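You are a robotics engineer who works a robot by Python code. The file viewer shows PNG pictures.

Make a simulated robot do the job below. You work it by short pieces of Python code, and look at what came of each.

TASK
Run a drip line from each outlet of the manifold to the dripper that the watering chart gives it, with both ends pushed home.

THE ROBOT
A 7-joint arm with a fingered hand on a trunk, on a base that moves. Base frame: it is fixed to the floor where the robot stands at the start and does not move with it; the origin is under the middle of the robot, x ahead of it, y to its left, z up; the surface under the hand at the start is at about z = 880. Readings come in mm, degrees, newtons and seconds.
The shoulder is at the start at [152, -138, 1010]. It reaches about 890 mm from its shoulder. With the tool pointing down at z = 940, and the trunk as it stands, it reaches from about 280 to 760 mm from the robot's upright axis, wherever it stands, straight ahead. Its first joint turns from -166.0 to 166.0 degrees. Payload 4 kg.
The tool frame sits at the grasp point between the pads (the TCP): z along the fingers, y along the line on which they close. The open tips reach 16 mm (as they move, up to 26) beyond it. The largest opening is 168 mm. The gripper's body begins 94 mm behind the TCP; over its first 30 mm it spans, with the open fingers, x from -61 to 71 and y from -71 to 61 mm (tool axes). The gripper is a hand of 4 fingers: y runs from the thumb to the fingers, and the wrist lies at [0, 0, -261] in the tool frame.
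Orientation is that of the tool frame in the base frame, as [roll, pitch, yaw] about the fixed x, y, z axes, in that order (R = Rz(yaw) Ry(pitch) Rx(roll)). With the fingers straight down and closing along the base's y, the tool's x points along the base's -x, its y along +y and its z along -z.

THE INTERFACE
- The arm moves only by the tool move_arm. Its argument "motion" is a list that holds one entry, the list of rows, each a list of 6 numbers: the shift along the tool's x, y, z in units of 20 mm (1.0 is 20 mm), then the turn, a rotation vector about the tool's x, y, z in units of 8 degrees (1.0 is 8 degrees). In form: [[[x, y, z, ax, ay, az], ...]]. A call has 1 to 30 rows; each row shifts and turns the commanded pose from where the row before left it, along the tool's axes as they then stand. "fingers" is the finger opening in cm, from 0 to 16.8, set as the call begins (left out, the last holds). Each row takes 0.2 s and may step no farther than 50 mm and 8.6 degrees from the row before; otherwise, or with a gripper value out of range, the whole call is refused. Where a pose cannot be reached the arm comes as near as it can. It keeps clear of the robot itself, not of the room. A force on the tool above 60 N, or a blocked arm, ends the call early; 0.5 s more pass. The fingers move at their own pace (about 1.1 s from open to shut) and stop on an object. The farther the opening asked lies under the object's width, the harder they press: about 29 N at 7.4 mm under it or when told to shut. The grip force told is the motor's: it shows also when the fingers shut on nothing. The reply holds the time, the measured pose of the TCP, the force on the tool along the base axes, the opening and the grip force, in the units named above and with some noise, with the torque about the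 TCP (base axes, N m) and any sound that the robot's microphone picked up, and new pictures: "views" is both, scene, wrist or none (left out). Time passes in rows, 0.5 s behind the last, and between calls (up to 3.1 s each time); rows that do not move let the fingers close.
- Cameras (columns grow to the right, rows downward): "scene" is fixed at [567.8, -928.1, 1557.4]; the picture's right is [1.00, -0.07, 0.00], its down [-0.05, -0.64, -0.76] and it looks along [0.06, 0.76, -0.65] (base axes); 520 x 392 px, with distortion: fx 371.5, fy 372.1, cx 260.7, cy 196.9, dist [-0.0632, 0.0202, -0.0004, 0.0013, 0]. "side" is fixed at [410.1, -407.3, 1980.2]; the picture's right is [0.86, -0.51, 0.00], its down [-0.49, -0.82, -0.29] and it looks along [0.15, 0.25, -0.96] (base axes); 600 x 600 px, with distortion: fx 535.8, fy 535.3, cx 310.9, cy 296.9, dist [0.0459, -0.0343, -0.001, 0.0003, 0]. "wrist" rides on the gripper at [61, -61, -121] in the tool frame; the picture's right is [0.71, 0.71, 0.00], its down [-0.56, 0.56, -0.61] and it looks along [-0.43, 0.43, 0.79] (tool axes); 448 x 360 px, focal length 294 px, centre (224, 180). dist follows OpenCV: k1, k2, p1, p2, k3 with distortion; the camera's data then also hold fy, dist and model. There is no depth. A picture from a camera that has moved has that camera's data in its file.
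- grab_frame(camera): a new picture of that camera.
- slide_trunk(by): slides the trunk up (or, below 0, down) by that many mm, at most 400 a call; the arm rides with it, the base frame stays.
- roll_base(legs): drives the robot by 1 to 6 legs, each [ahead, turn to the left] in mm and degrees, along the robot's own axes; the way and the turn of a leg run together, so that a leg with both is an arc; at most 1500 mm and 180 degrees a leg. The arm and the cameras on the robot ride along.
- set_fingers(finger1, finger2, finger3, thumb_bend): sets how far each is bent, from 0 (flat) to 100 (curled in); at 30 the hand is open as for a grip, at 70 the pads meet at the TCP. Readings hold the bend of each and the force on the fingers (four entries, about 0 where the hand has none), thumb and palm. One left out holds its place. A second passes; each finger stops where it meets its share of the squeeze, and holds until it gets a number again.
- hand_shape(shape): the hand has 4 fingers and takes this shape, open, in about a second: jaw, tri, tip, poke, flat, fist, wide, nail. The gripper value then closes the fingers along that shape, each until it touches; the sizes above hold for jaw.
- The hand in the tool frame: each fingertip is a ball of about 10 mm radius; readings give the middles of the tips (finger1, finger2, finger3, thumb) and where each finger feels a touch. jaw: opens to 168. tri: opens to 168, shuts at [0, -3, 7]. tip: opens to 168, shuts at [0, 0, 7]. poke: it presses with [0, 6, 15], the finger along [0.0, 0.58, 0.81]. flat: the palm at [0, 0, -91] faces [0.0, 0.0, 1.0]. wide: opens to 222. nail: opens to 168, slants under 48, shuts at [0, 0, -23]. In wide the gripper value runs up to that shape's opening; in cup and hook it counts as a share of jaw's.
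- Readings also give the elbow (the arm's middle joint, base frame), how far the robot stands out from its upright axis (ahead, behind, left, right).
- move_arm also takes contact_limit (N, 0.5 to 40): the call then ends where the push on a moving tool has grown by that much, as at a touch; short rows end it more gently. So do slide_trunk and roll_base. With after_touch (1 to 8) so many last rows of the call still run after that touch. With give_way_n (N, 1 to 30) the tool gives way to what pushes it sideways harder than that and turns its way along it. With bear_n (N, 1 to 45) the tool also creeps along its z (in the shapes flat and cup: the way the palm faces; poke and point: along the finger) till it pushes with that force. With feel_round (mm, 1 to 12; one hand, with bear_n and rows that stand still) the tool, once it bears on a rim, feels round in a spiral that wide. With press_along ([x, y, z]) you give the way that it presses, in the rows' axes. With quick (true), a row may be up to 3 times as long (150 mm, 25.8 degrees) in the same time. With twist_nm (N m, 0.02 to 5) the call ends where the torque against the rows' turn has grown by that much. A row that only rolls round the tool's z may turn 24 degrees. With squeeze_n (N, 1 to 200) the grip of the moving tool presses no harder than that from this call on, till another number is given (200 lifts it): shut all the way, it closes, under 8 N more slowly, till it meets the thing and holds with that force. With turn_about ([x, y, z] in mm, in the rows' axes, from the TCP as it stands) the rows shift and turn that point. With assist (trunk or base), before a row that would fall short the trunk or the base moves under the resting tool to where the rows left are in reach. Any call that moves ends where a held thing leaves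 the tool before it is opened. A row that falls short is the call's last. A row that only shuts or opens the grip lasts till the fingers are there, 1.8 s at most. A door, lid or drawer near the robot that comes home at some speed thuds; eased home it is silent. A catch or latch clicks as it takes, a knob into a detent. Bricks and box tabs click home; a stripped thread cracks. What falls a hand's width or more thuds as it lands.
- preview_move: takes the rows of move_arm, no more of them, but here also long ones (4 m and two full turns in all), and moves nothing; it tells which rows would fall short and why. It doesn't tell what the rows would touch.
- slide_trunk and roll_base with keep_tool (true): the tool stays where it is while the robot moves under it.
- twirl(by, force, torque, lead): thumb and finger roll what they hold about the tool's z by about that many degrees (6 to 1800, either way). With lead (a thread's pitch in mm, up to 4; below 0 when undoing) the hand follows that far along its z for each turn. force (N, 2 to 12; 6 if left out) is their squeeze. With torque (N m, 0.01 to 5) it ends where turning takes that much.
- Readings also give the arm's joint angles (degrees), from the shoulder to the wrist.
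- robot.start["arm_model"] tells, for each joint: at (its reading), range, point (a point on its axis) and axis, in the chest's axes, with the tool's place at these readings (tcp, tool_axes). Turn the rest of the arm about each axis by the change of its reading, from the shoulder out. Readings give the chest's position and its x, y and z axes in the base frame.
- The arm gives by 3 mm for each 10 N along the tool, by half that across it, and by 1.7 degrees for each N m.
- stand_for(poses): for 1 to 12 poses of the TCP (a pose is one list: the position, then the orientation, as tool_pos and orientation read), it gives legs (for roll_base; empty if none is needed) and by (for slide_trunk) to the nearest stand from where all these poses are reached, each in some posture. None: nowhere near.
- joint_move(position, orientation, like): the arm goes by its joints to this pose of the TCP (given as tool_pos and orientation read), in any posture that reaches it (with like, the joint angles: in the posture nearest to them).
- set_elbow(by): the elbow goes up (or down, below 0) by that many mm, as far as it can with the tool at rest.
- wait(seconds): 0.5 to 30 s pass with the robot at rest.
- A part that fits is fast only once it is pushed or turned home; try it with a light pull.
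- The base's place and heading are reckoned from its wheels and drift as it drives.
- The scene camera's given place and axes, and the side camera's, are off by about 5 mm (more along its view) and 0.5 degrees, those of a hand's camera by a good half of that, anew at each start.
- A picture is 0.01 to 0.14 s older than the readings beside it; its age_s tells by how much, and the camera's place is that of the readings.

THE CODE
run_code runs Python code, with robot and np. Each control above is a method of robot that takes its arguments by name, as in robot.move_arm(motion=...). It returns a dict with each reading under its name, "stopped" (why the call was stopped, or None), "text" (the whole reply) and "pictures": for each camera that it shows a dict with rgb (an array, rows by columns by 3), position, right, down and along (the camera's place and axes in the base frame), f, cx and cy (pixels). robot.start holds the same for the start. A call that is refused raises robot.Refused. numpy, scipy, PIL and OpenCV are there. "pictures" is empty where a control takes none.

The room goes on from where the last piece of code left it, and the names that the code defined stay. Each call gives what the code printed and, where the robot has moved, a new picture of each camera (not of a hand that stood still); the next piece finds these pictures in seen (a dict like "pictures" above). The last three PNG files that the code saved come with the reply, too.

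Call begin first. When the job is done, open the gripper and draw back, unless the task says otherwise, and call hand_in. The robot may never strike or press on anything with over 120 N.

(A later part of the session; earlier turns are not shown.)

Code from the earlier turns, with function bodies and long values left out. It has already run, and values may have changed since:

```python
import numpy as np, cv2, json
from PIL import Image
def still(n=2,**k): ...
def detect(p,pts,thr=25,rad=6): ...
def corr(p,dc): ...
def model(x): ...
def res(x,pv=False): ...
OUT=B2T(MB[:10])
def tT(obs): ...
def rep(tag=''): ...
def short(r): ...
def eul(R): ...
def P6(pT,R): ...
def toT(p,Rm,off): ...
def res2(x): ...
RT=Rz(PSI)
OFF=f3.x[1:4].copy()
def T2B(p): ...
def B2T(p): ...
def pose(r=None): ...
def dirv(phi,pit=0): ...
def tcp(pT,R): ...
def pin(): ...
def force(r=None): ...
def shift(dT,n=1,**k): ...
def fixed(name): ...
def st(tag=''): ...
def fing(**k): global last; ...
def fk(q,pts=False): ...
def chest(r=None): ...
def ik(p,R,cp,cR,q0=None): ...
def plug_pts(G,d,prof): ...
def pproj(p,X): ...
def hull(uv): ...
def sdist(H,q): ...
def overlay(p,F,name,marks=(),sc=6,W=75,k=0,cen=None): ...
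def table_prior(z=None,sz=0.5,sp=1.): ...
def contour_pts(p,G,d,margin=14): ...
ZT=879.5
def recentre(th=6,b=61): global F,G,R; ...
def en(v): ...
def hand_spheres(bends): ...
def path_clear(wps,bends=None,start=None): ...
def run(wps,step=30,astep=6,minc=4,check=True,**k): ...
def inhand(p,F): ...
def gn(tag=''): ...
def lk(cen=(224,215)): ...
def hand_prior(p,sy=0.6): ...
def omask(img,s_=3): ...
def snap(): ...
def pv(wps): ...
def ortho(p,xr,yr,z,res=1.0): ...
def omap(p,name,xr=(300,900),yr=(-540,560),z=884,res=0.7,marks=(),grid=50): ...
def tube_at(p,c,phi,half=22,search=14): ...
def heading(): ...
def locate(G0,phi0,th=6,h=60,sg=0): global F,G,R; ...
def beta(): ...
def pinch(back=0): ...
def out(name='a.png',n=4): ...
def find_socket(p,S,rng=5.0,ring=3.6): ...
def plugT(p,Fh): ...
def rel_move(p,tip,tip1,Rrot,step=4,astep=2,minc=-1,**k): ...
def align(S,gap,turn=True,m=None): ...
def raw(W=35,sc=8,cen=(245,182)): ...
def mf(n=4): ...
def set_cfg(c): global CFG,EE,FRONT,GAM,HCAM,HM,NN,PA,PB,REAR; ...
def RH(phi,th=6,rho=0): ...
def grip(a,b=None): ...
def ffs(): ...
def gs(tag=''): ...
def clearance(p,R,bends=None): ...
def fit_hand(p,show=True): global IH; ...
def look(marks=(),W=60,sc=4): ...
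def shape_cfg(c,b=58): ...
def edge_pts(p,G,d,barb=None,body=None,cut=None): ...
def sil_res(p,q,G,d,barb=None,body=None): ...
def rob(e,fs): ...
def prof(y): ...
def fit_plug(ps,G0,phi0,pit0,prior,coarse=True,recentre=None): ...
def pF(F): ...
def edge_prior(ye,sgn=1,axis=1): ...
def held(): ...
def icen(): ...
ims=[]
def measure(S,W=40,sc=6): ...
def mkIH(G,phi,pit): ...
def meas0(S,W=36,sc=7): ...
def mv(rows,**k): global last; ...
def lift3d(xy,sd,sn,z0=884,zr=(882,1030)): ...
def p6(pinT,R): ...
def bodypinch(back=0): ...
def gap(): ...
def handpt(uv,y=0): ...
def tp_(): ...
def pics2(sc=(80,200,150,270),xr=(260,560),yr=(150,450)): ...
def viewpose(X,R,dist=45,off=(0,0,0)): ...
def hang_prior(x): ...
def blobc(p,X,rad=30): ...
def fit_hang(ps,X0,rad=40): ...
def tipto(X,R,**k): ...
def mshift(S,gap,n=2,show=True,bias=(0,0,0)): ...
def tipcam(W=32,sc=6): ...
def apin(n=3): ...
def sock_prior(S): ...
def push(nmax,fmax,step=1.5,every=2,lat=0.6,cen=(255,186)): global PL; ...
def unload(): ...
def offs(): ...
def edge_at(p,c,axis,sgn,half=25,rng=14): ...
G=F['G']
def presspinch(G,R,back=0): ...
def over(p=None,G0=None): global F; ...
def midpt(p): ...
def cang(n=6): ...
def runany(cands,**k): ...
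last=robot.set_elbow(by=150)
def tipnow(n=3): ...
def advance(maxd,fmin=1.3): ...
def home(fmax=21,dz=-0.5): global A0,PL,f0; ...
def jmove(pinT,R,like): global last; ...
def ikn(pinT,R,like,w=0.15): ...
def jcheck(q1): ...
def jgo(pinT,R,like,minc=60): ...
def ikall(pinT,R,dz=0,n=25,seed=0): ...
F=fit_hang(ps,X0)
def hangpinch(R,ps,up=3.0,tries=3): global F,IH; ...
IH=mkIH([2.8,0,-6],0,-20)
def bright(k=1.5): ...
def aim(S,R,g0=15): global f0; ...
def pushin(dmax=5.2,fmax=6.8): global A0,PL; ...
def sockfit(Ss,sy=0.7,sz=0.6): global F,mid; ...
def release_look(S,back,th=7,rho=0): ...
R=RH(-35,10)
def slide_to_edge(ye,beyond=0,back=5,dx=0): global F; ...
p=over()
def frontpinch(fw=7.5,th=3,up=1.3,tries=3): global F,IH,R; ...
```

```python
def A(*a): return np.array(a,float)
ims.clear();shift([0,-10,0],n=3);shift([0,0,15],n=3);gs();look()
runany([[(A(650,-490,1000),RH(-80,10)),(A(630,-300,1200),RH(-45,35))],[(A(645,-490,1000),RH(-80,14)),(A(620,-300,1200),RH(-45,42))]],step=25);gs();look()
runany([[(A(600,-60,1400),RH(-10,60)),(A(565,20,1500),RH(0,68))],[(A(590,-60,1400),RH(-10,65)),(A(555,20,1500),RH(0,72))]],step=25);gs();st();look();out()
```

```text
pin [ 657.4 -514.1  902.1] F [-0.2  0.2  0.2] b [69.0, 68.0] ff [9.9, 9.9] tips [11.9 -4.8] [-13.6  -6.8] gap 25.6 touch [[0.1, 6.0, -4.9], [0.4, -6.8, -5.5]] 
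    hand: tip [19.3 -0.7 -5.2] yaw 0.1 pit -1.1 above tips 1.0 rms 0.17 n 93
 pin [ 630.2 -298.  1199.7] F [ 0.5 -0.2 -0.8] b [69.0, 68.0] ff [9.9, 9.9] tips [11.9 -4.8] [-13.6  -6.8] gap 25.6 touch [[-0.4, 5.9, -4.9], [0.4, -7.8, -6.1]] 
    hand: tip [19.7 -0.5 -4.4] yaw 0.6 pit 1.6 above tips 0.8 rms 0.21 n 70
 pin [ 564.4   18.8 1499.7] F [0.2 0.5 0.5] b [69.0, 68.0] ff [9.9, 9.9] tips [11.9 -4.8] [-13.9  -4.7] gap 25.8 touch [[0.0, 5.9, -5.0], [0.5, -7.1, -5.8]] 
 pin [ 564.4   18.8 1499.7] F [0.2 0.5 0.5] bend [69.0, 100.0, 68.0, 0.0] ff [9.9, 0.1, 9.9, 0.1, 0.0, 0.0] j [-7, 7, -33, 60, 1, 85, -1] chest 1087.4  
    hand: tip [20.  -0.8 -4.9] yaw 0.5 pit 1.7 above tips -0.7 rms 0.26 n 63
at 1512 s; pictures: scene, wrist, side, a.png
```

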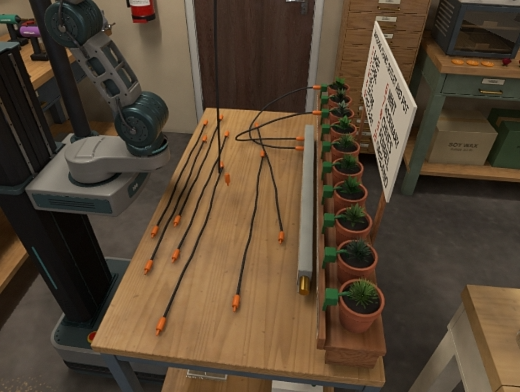

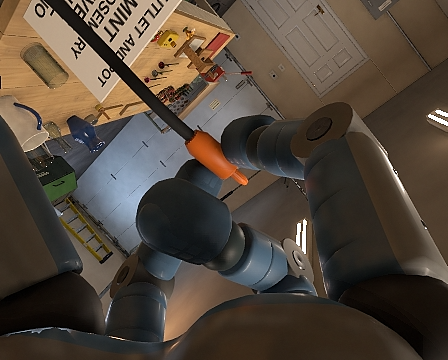

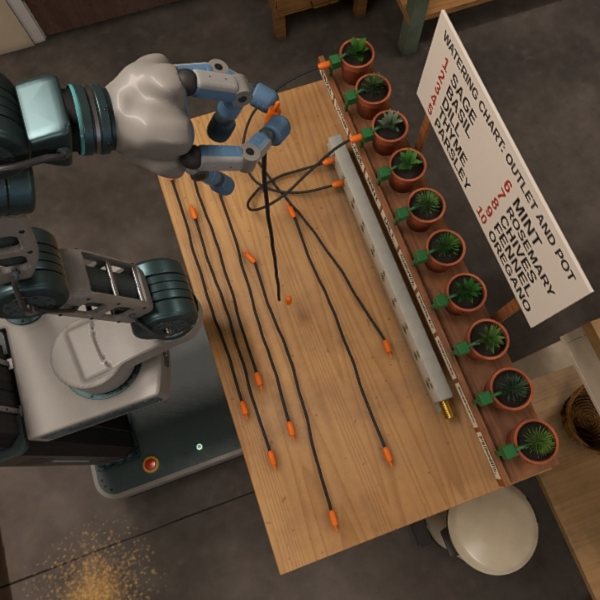

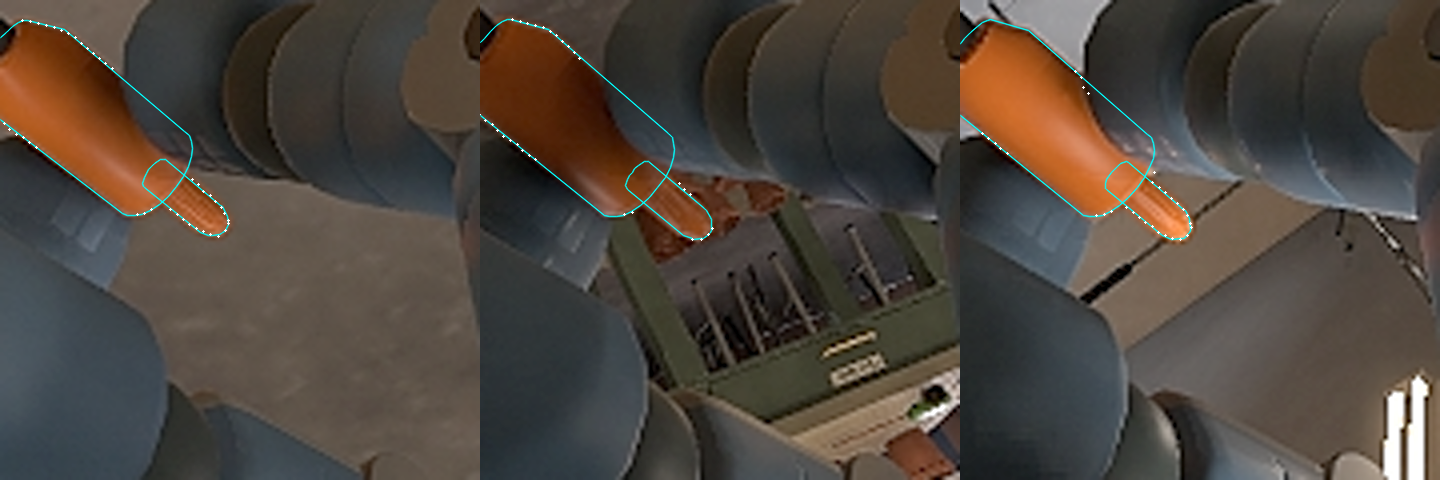

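```python
robot.wait(seconds=4)
sn=fixed('scene');sd=fixed('side')
Image.fromarray(np.hstack([cv2.resize(sn['rgb'][110:230,160:280],(720,720),interpolation=cv2.INTER_CUBIC),cv2.resize(sd['rgb'][230:350,220:340],(720,720),interpolation=cv2.INTER_CUBIC)])).save('a.png')
```

```text
at 1520 s; pictures: scene, wrist, side, a.png
```

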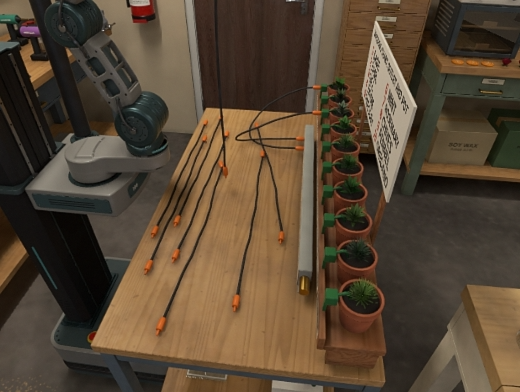

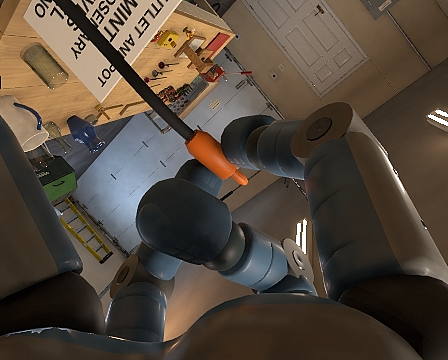

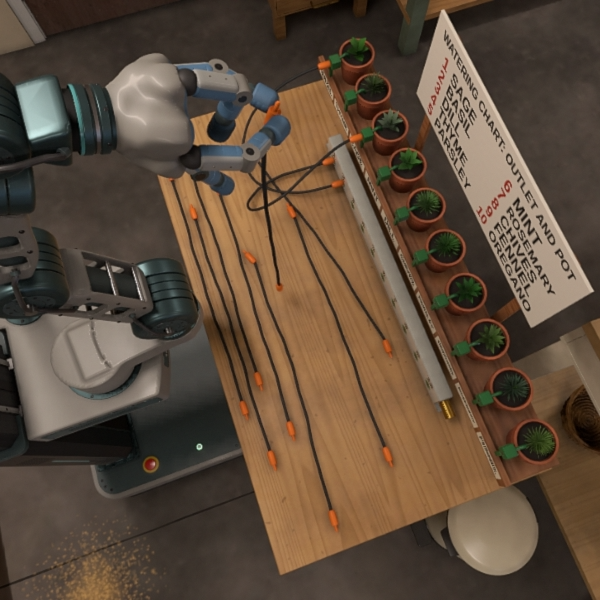

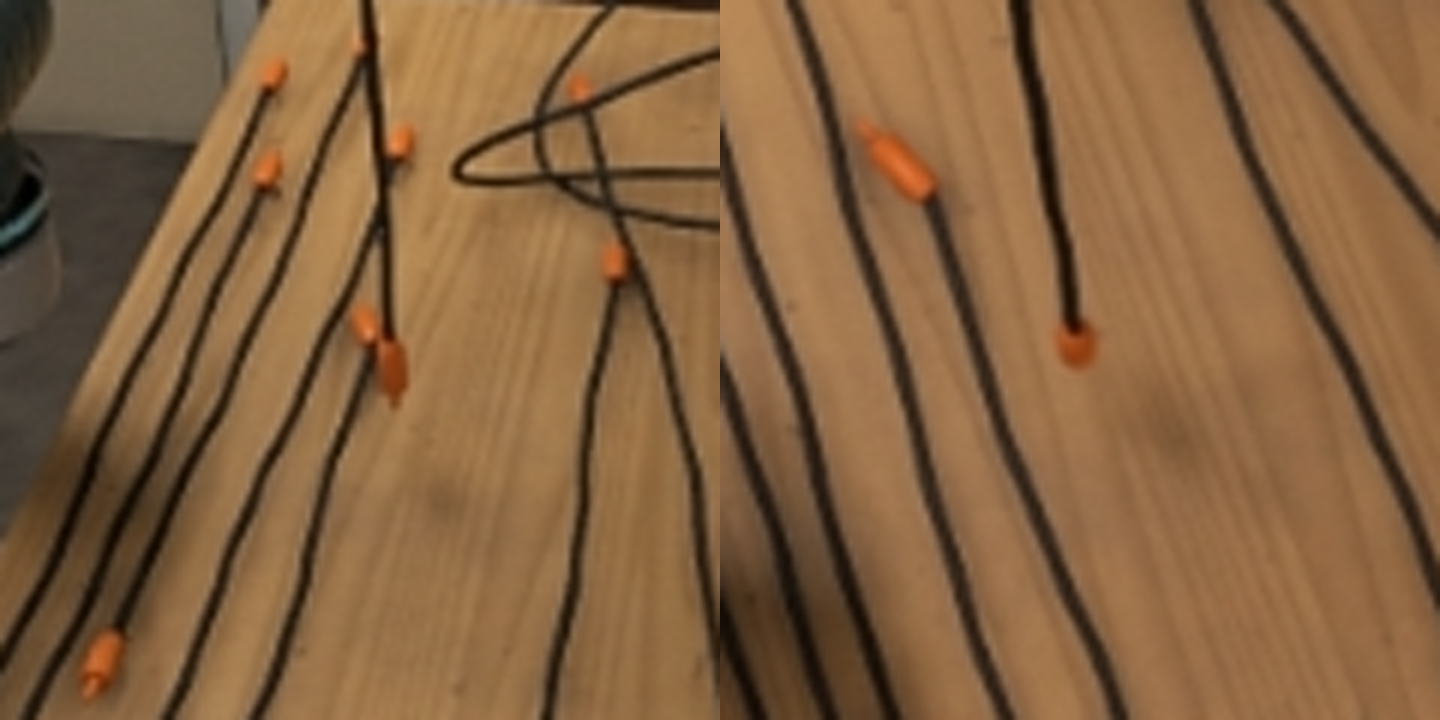

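```python
ims.clear()
runany([[(A(470,230,1495),RH(35,70)),(A(325,460,1490),RH(75,70))]],step=25);st();robot.wait(seconds=2)
runany([[(A(330,490,1290),RH(60,45))],[(A(330,490,1290),RH(60,55))]],step=15);st();look();out()
sd,sn=pics2(sc=(60,220,110,270),xr=(250,610),yr=(200,560))
```

```text
pin [ 324.5  459.2 1490.6] F [-0.5 -1.1 -1.5] bend [69.0, 100.0, 68.0, 0.0] ff [9.8, 0.1, 9.8, 0.0, 0.0, 0.0] j [-60, -11, -26, 66, -11, 70, 9] chest 1087.4  
 pin [ 329.   489.7 1289.5] F [ 1.4 -0.4 -1.1] bend [69.0, 100.0, 68.0, 0.0] ff [9.9, 0.0, 10.0, 0.0, 0.0, 0.1] j [-98, 39, -22, 92, -3, 66, 2] chest 1087.5  
    hand: tip [20.2 -1.  -4.5] yaw 0.2 pit 3.4 above tips -0.7 rms 0.27 n 99
at 1534 s; pictures: scene, wrist, side, a.png
```

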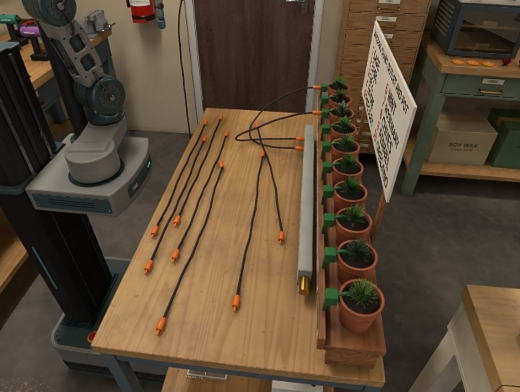

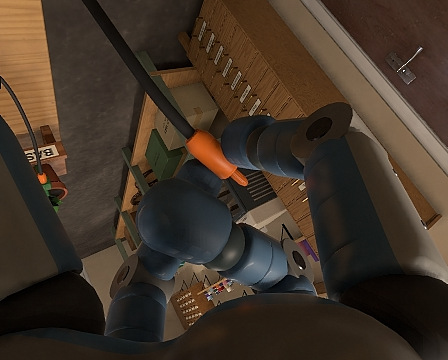

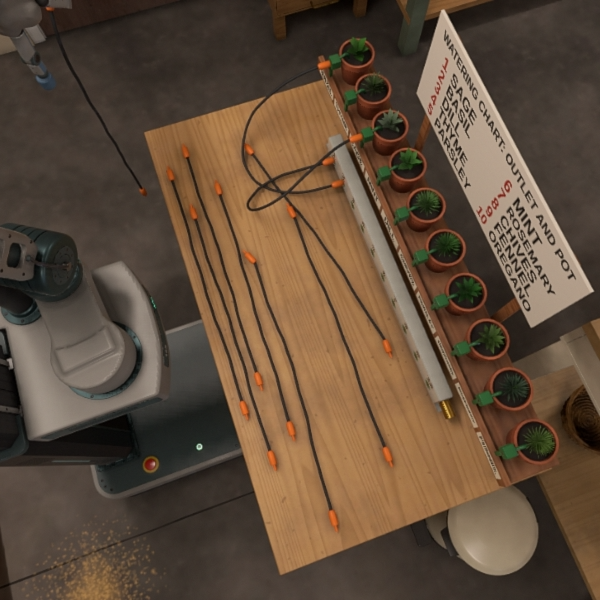

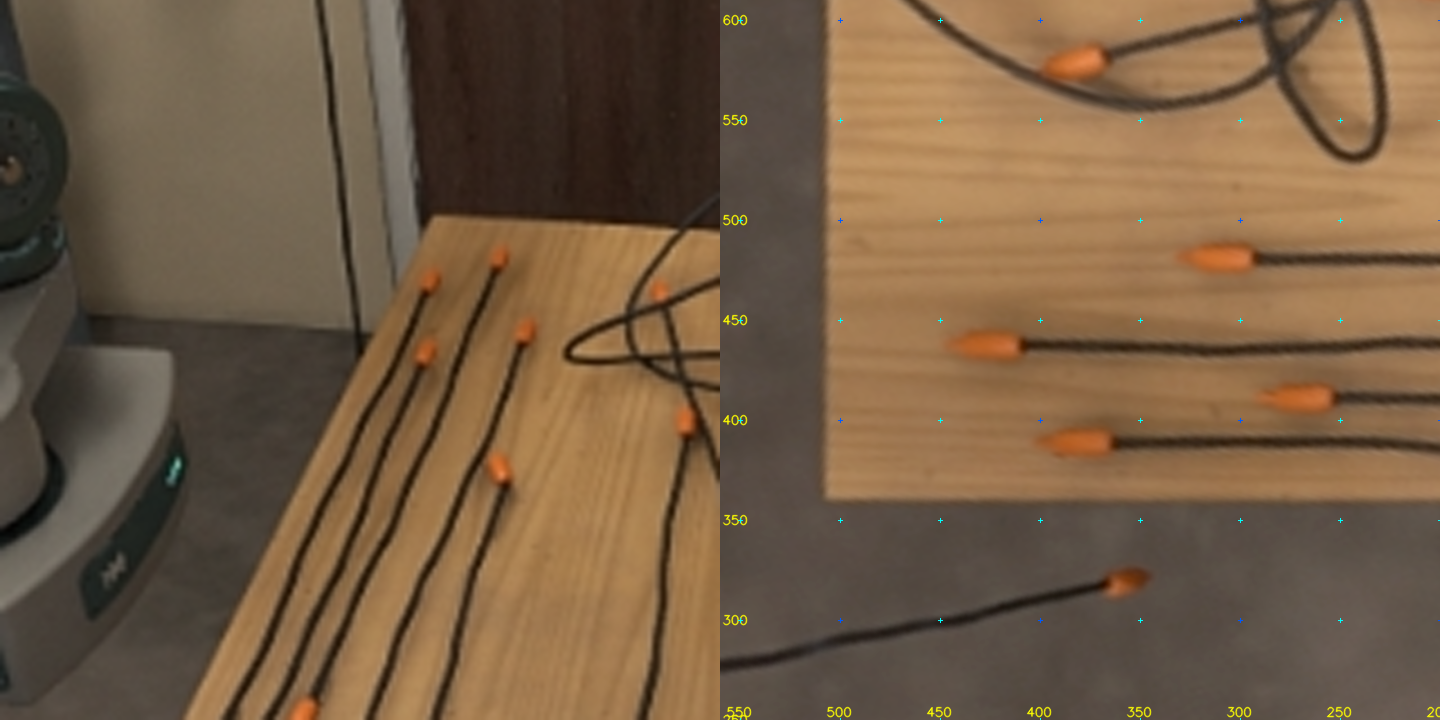

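```python
ims.clear()
runany([[(A(450,480,1280),RH(30,t)),(A(520,380,1250),RH(0,t))] for t in (45,52,60)],step=15);st()
sd,sn=pics2(sc=(60,220,110,270),xr=(250,610),yr=(200,560));Image.open('a.png').save('b.png')
runany([[(A(510,230,1210),RH(-22,t)),(A(510,110,1100),RH(-30,t-15))] for t in (42,50,58)],step=15);st();look()
sd,sn=pics2(sc=(60,220,110,270),xr=(250,610),yr=(140,500))
```

```text
STOPPED: stopped in row 7: the arm was blocked (arm near the robot's body); the commanded pose is n
 pin [ 404.7  486.4 1283.4] F [ 1.2  0.6 -0.8] bend [69.0, 100.0, 68.0, 0.0] ff [9.8, 0.0, 10.0, 0.1, 0.0, 0.0] j [-103, 37, -9, 81, 37, 61, -15] chest 1087.8 stopped in row 7: the arm was blocked (arm near the robot's body); the commanded pose is now the measured one 
 pin [ 509.9  109.8 1099.8] F [-0.9 -0.3 -0.5] bend [69.0, 100.0, 68.0, 0.0] ff [9.9, 0.1, 9.8, 0.0, 0.0, 0.0] j [-70, 50, -28, 125, 41, 58, 10] chest 1090.2  
    hand: tip [19.9 -0.7 -2.7] yaw 0.3 pit 8.1 above tips -0.6 rms 0.26 n 99
at 1552 s; pictures: scene, wrist, side, b.png, a.png
```

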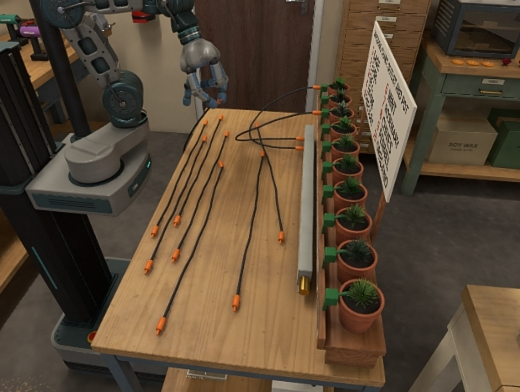

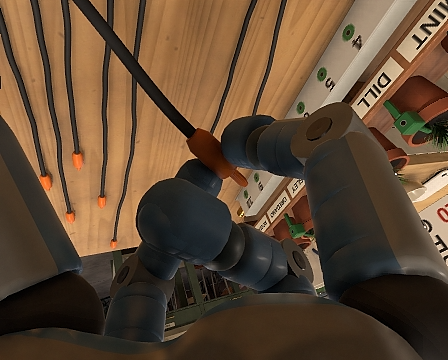

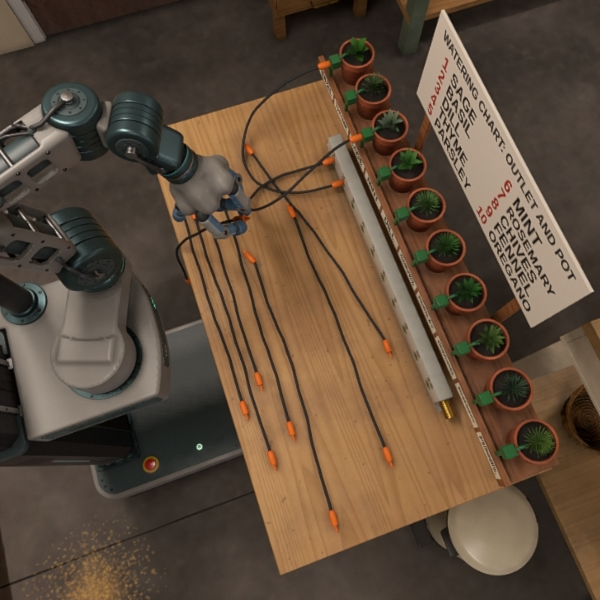

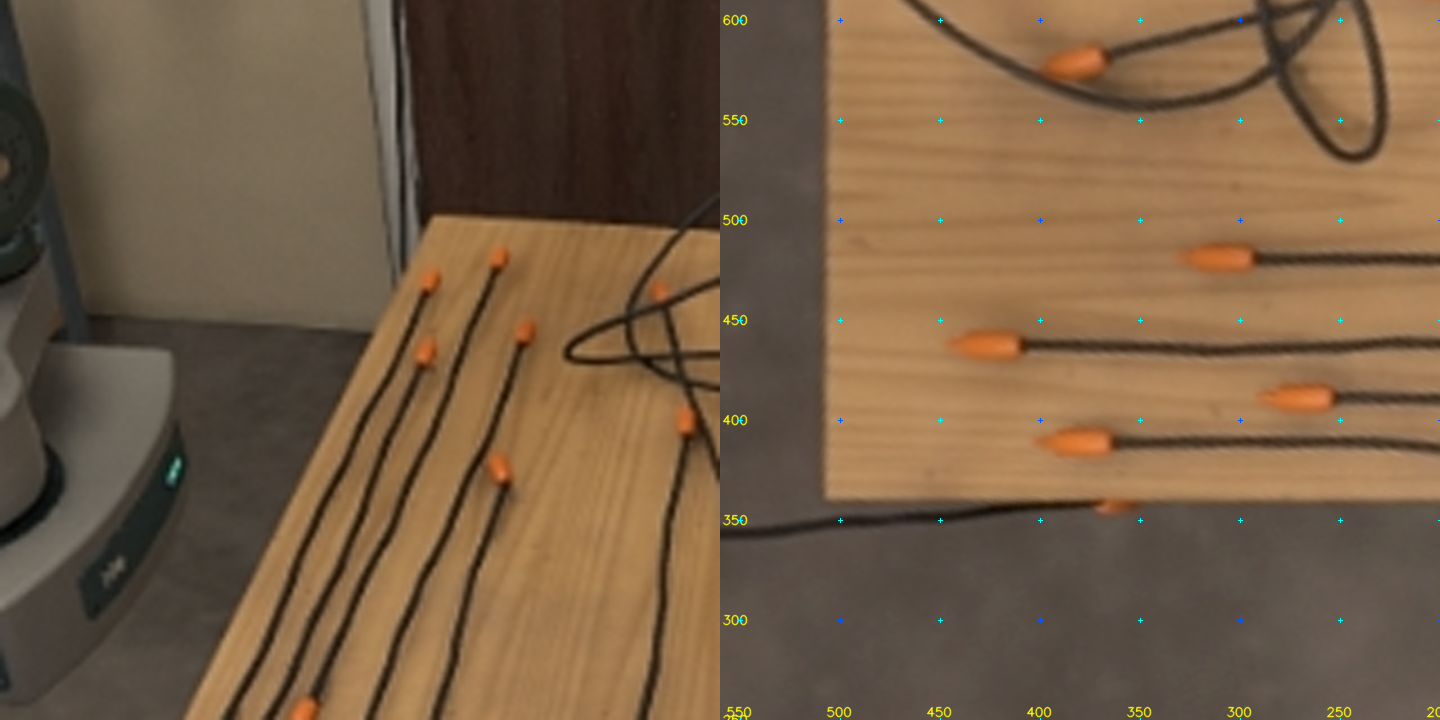

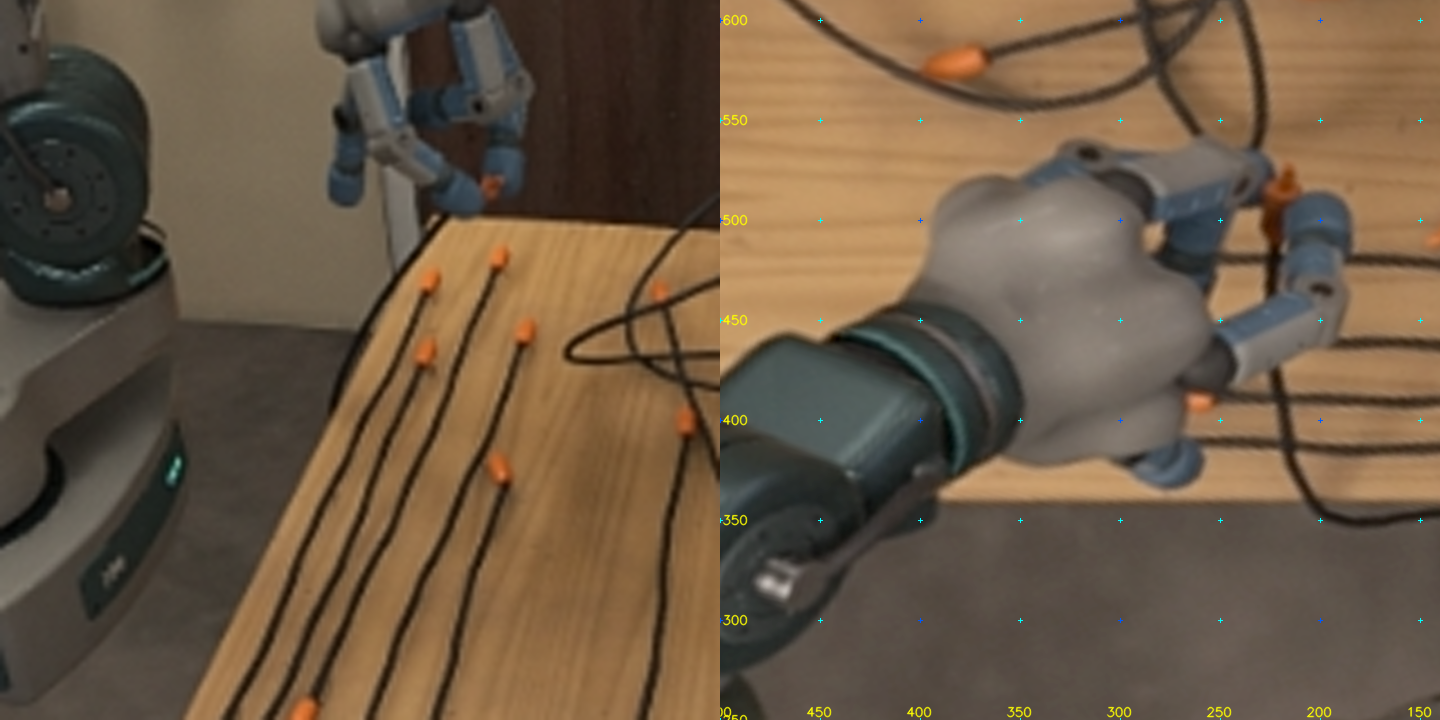

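```python
print(last['text'])
print(RT,OFF,chest())
for Y in (200,140,80,20):
    for ph,t in ((180,-70),(180,-45),(180,-20),(150,-70),(150,-45),(150,-25)):
        r=robot.stand_for(poses=[p6(A(345,Y,800),RH(ph,t))])
        print(Y,ph,t,r['text'].split('\n')[0][:150])
```

```text
time: 1550.0
tool_pos: [519.3, 13.3, 1106.6]
orientation: [153.1, 0.1, 48.7]
contact_force: [0.0, -0.5, -0.2]
mean force: [-0.38, 1.03, -0.28]
moment: [0.02, 0.0, -0.02]
gripper_width: 113.9
grip_force: 10.1
shape: fingers
bend: [69.0, 100.0, 68.0, 0.0]
finger forces: [9.9, 0.0, 9.8, 0.0, 0.1, 0.1]
fingertips: [[11.9, -0.2, 4.8], [0.5, -24.0, -52.0], [-13.7, 0.3, 5.1], [-0.7, -126.6, -14.9]]
touch: [[6.1, -0.3, 4.9], -, [-7.2, 0.4, 5.1], -]
joint angles: [-70.2, 49.8, -27.8, 125.0, 41.4, 58.0, 10.5]
elbow: [155.9, 97.9, 1337.1]
joints allow a turn about the tool's z of: [160.0, -180.0]
trunk travel left (down, up): [-574.0, 16.0]
robot x, y, heading: [101.4, -18.8, -11.1]
stands out: [433.0, 263.0, 267.0, 267.0]
chest position: [101.1, -18.7, 1090.2]
chest axes: [[0.9813, -0.1927, 0.0], [0.1927, 0.9813, -0.0002], [0.0, 0.0001, 1.0]]
stops so far: 1
[[ 1.   0.2  0. ]
 [-0.2  1.  -0. ]
 [-0.   0.   1. ]] [-0.   2.   0.2] (array([ 103.2,   -0.8, 1090. ]), array([[ 1., -0., -0.],
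       [ 0.,  1.,  0.],
       [ 0., -0.,  1.]]))
200 180 -70 legs: [[0.0, -90.0], [150.0, 0.0], [0.0, 90.0]]
200 180 -45 legs: [[0.0, -90.0], [150.0, 0.0], [0.0, 90.0]]
200 180 -20 legs: []
200 150 -70 legs: [[0.0, -90.0], [75.0, 0.0], [0.0, 90.0]]
200 150 -45 legs: [[0.0, -90.0], [75.0, 0.0], [0.0, 90.0]]
200 150 -25 legs: []
140 180 -70 legs: [[0.0, -90.0], [150.0, 0.0], [0.0, 90.0]]
140 180 -45 legs: [[0.0, 45.0], [-106.1, 0.0], [0.0, -45.0]]
140 180 -20 legs: [[-150.0, 0.0]]
140 150 -70 legs: [[0.0, -90.0], [75.0, 0.0], [0.0, 90.0]]
140 150 -45 legs: [[0.0, -90.0], [150.0, 0.0], [0.0, 90.0]]
140 150 -25 legs: []
80 180 -70 legs: [[0.0, -90.0], [225.0, 0.0], [0.0, 90.0]]
80 180 -45 legs: []
80 180 -20 legs: [[-75.0, 0.0]]
80 150 -70 legs: [[0.0, -90.0], [150.0, 0.0], [0.0, 90.0]]
80 150 -45 legs: [[0.0, -90.0], [150.0, 0.0], [0.0, 90.0]]
80 150 -25 legs: [[0.0, -45.0], [-106.1, 0.0], [0.0, 45.0]]
20 180 -70 legs: [[0.0, -90.0], [-225.0, 0.0], [0.0, 90.0]]
20 180 -45 legs: [[0.0, -45.0], [-212.1, 0.0], [0.0, 45.0]]
20 180 -20 legs: [[0.0, -45.0], [-106.1, 0.0], [0.0, 45.0]]
20 150 -70 legs: [[0.0, 45.0], [-212.1, 0.0], [0.0, -45.0]]
20 150 -45 legs: []
20 150 -25 legs: [[-150.0, 0.0]]
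at 1553 s; pictures: scene, wrist, side
```

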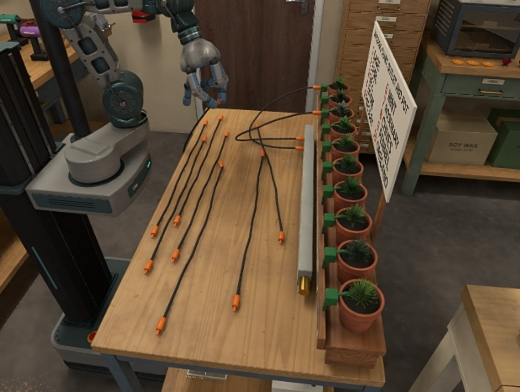

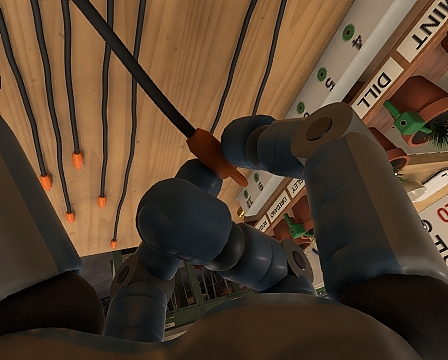

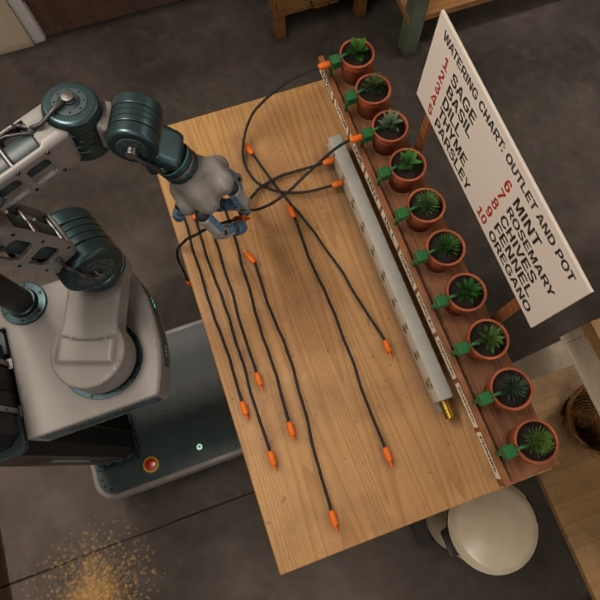

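```python
def go(cands,**k):
    if isinstance(cands[0],tuple): cands=[cands]
    r=runany(cands,**k)
    if r['stopped'] and 'left the' not in r['stopped']: st('STOP');raise RuntimeError('stopped: '+r['stopped'][:150])
    return r
ims.clear()
go([[(A(590,100,1000),RH(-15,t)),(A(660,130,935),RH(-5,10)),(A(695,152,905),RH(0,8))] for t in (20,26)],step=15);gs();st();look()
raw(150,2,(224,180));out()
```

```text
pin [696.6 150.8 906.7] F [-0.2  0.4 -0.3] b [69.0, 68.0] ff [9.9, 9.9] tips [11.9 -4.8] [-13.7  -5.1] gap 25.6 touch [[-0.6, 6.4, -5.8], [-0.1, -6.7, -4.9]] 
 pin [696.6 150.8 906.7] F [-0.2  0.4 -0.3] bend [69.0, 100.0, 68.0, 0.0] ff [9.9, 0.0, 9.9, 0.0, 0.1, 0.1] j [-39, 31, 20, 109, 2, 43, 6] chest 1090.2  
    hand: tip [20.4 -0.9 -4.4] yaw -0.0 pit 4.7 above tips -1.1 rms 0.24 n 21
at 1559 s; pictures: scene, wrist, side, a.png
```

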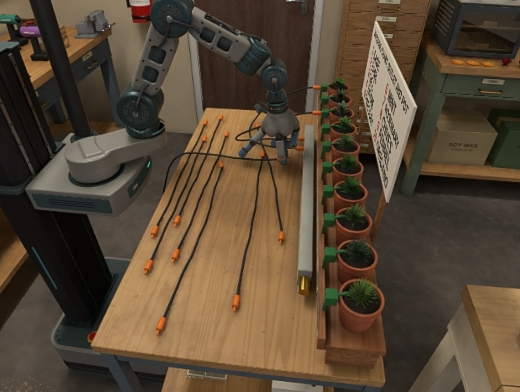

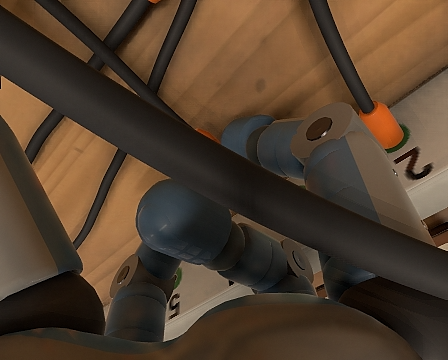

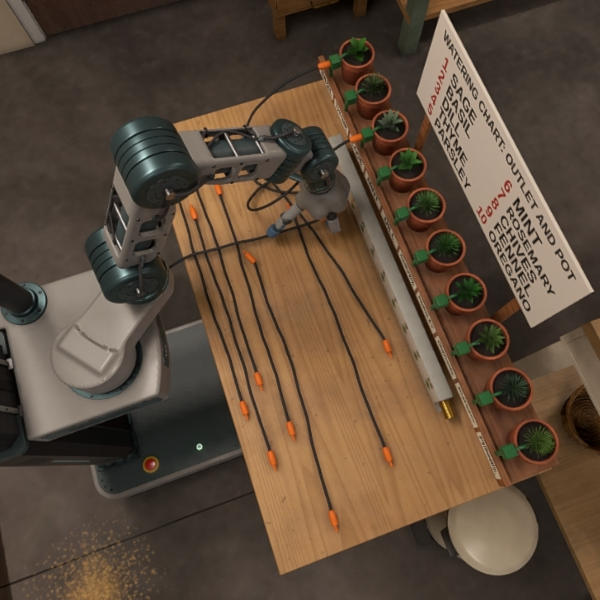

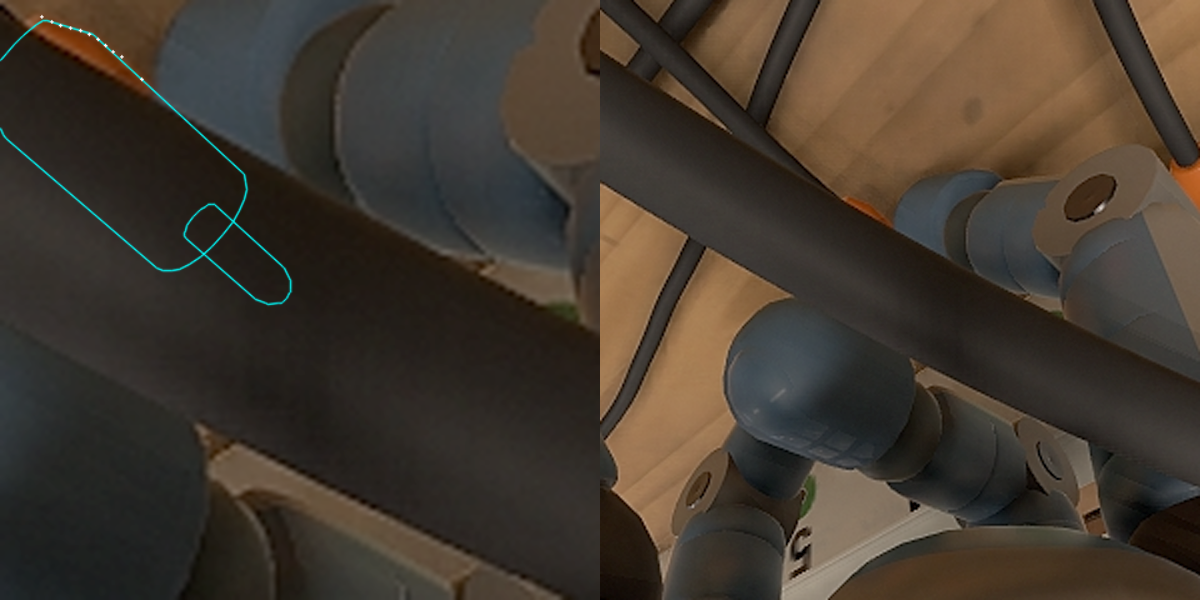

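```python
ims.clear()
go([(A(695,118,900),RH(-3,7)),(A(695,118,893),RH(-3,7))],step=8,minc=-10,contact_limit=3);gs()
IH=mkIH([-7,-0.8,-6],0,7);look()
def relevel(sq=3,n=15):
    still(n,squeeze_n=sq);gs('eased');still(1,squeeze_n=200);grip(100);gs('shut');look()
relevel(3);out()
```

```text
pin [692.9 119.1 893.2] F [ 0.  -0.2  0.2] b [69.0, 68.0] ff [10.1, 9.9] tips [11.9 -4.8] [-13.7  -5.1] gap 25.6 touch [[-0.1, 6.6, -4.7], [0.4, -7.1, -6.0]] 
    hand: tip [20.7 -1.3 -5.3] yaw -0.6 pit 2.2 above tips -1.2 rms 0.27 n 89
eased pin [692.8 119.2 893.6] F [-0.1 -0.1 -0.2] b [69.0, 68.0] ff [6.2, 6.1] tips [11.9 -4.8] [-13.9  -6.2] gap 25.8 touch [[-0.7, 5.7, -5.1], [0.4, -7.9, -5.3]] 
shut pin [692.8 119.2 893.6] F [-0.3  0.   0. ] b [69.0, 68.0] ff [9.5, 9.4] tips [11.9 -4.8] [-14.1  -5.2] gap 26.0 touch [[0.6, 5.9, -4.4], [-0.3, -7.2, -4.7]] 
    hand: tip [20.6 -1.5 -5.6] yaw -0.5 pit 0.3 above tips -0.7 rms 0.27 n 88
at 1567 s; pictures: scene, wrist, side, a.png
```

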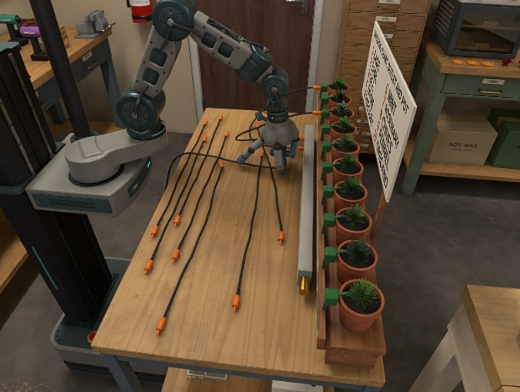

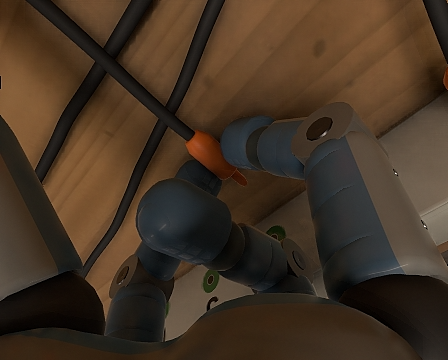

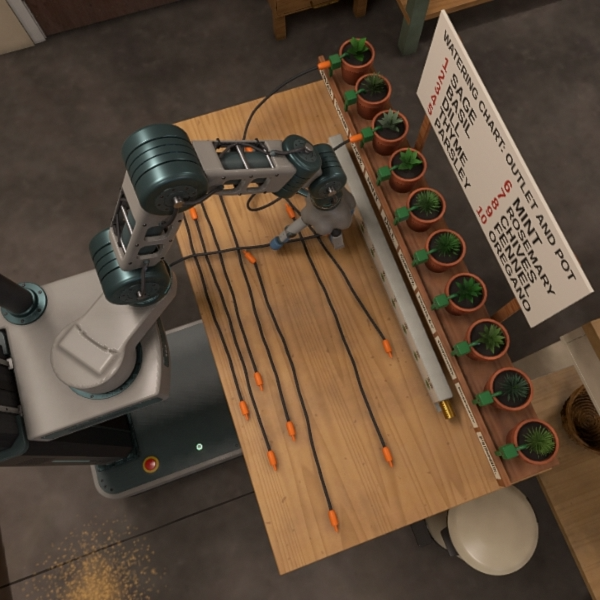

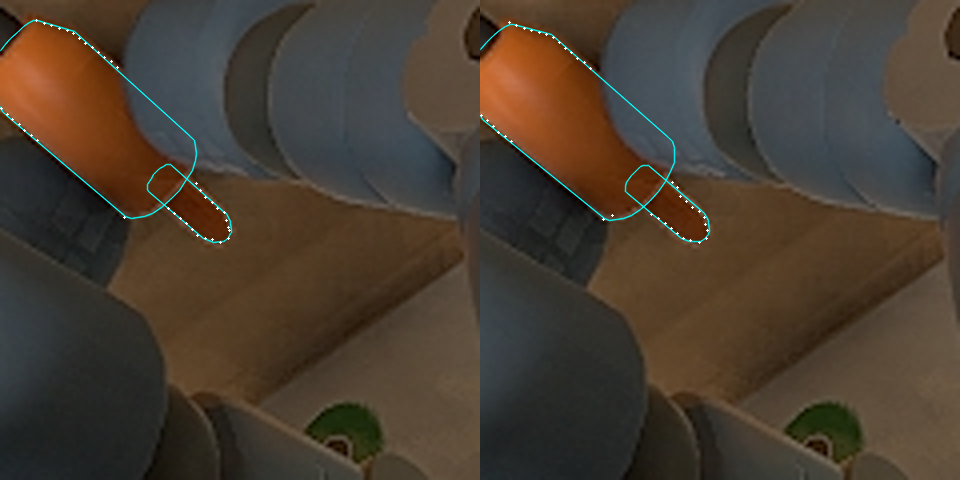

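```python
ims.clear()
shift([0,0,-1.5],n=2)
still(20,squeeze_n=2);gs('eased');look()
if IH['pit']>-4: still(15,squeeze_n=2);gs('eased');look()
still(1,squeeze_n=200);grip(100);gs('shut');look();print(cang(4));out()
```

```text
eased pin [694.1 119.4 893. ] F [ 0.   0.  -0.2] b [69.0, 68.0] ff [4.4, 4.4] tips [11.9 -4.8] [-15.1  -5.6] gap 27.0 touch [[0.3, 5.3, -5.2], [0.0, -7.7, -6.4]] 
    hand: tip [20.7 -1.9 -6.5] yaw -0.2 pit -0.5 above tips -1.2 rms 0.28 n 96
eased pin [694.1 119.4 893. ] F [-0.1 -0.2 -0.2] b [69.0, 68.0] ff [4.4, 4.5] tips [11.9 -4.8] [-15.1  -5.6] gap 27.0 touch [[0.1, 4.5, -5.1], [0.2, -8.1, -5.0]] 
    hand: tip [20.8 -2.  -6.7] yaw -0.3 pit -1.1 above tips -1.1 rms 0.27 n 97
shut pin [694.1 119.4 893. ] F [-0.   0.  -0.3] b [70.0, 68.0] ff [9.3, 9.1] tips [11.9 -3.8] [-14.8  -4.7] gap 26.7 touch [[-0.6, 4.9, -4.0], [0.8, -8.0, -5.2]] 
    hand: tip [20.5 -1.9 -6.2] yaw -0.6 pit -2.3 above tips -1.1 rms 0.27 n 86
[-0.2  0.2]
at 1584 s; pictures: scene, wrist, side, a.png
```

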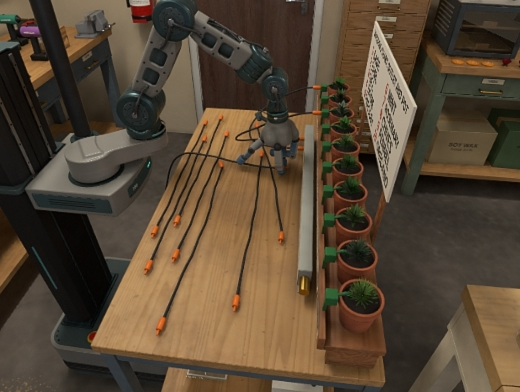

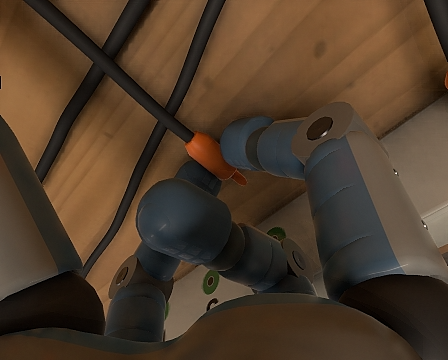

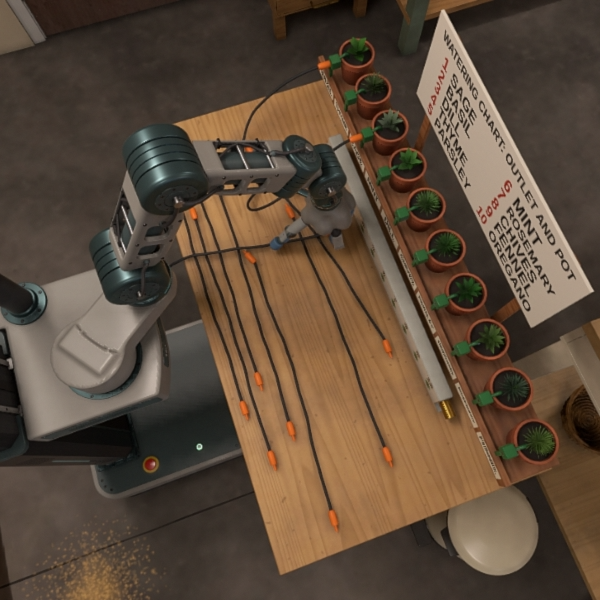

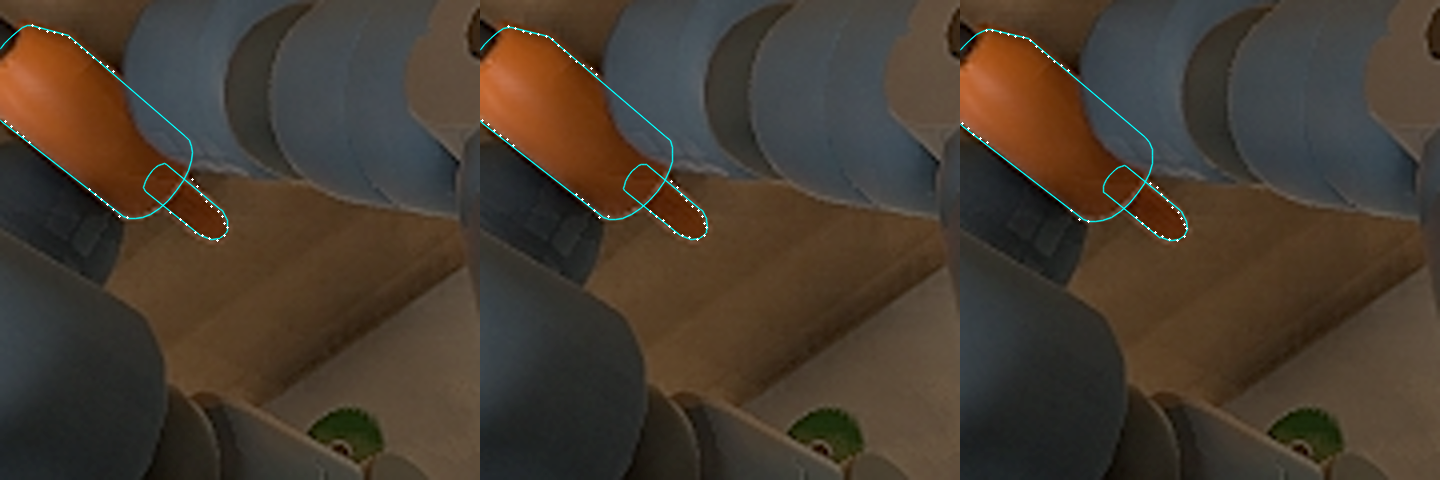

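```python
ims.clear();S=OUT[2]+[2,-1,-0.7]
for t in (2,3,4,5,6): 
    a,R=tipto(S+[9,0,0],RH(0,t));print(t,clearance(tcp(a,R),R))
R=RH(0,4.5)
go([(A(705,125,905),R),tipto(S+[-25,0,2],R),tipto(S+[-15,0,0],R)],step=8,minc=0,contact_limit=3);gs()
raw(150,2,(224,180));tipcam();out()
```

```text
2 (-4.5, 'f2', 'rail')
3 (-3.1, 'f2', 'rail')
4 (-1.6, 'f2', 'rail')
5 (-1.7, 'f1', 'manifold')
6 (-1.7, 'f1', 'manifold')
 pin [719.9 159.4 901.6] F [0.2 0.5 0.1] b [70.0, 68.0] ff [9.2, 9.3] tips [11.9 -3.8] [-14.8  -4.7] gap 26.7 touch [[-0.7, 4.8, -3.4], [0.4, -7.9, -4.7]]
at 1592 s; pictures: scene, wrist, side, a.png
```

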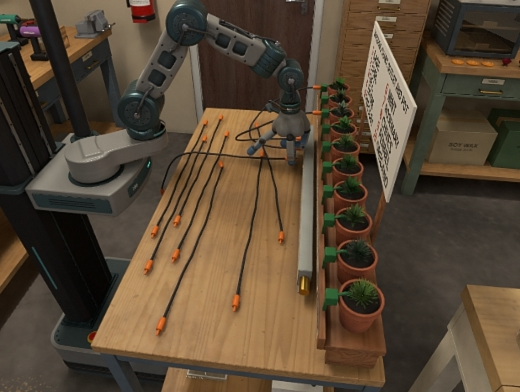

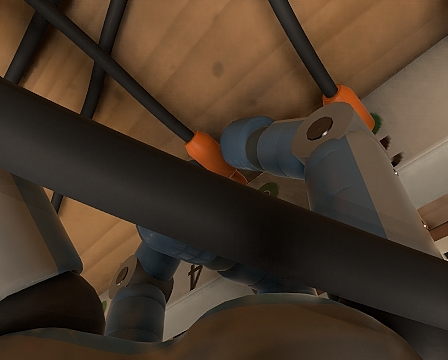

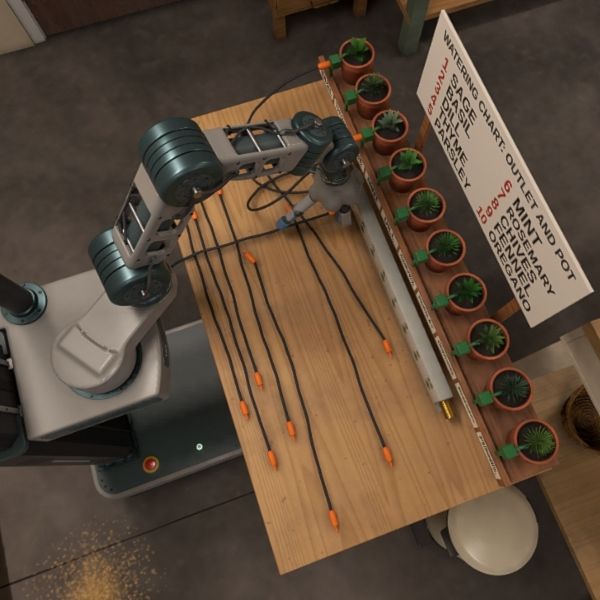

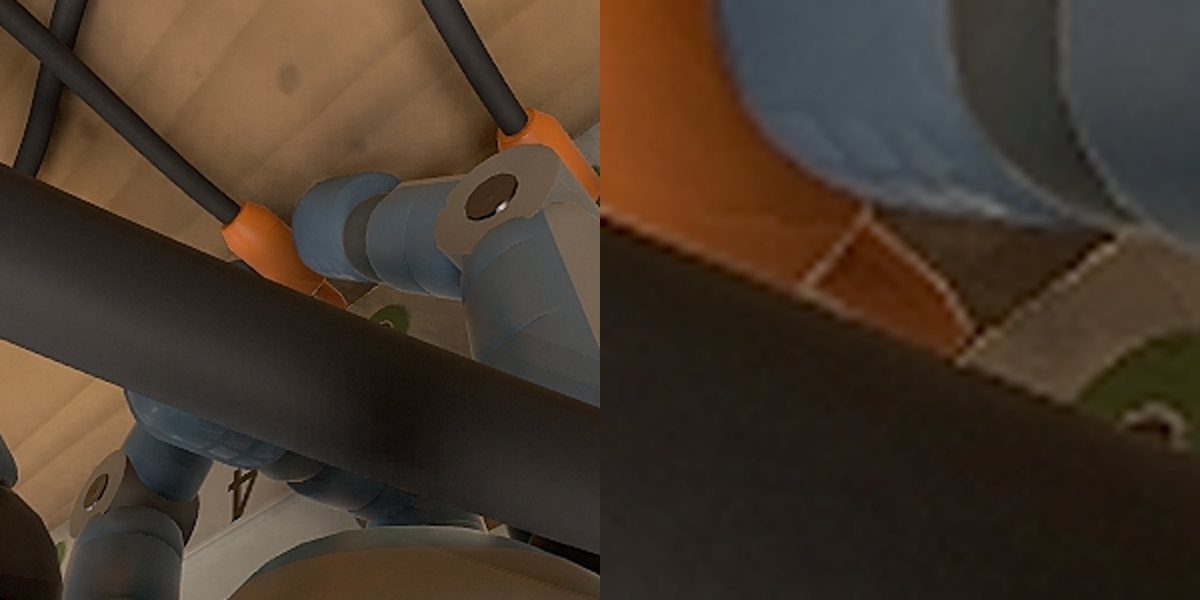

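```python
ims.clear()
for rho in (0,-4,-8):
    R=RH(0,5,rho);go([tipto(S+[-7,0,0],R)],step=4,astep=2,minc=0,contact_limit=3);gs(rho);raw(100,3,(240,180))
out()
```

```text
0 pin [727.8 159.7 903.4] F [-0.5  0.3 -0.3] b [70.0, 68.0] ff [9.2, 9.2] tips [11.9 -3.8] [-14.8  -4.7] gap 26.7 touch [[-0.5, 5.3, -4.3], [-0.7, -8.3, -5.0]] 
-4 pin [729.4 158.4 901.8] F [-0.9  0.6  0.3] b [70.0, 68.0] ff [9.2, 9.2] tips [11.9 -3.8] [-14.8  -4.7] gap 26.7 touch [[-0.4, 5.5, -3.7], [0.0, -7.8, -5.0]] 
-8 pin [728.  158.9 901.4] F [-0.1 -0.2  0.1] b [70.0, 68.0] ff [9.2, 9.2] tips [11.9 -3.8] [-14.8  -4.7] gap 26.7 touch [[0.2, 4.4, -3.6], [-0.1, -7.9, -5.6]]
at 1596 s; pictures: scene, wrist, side, a.png
```

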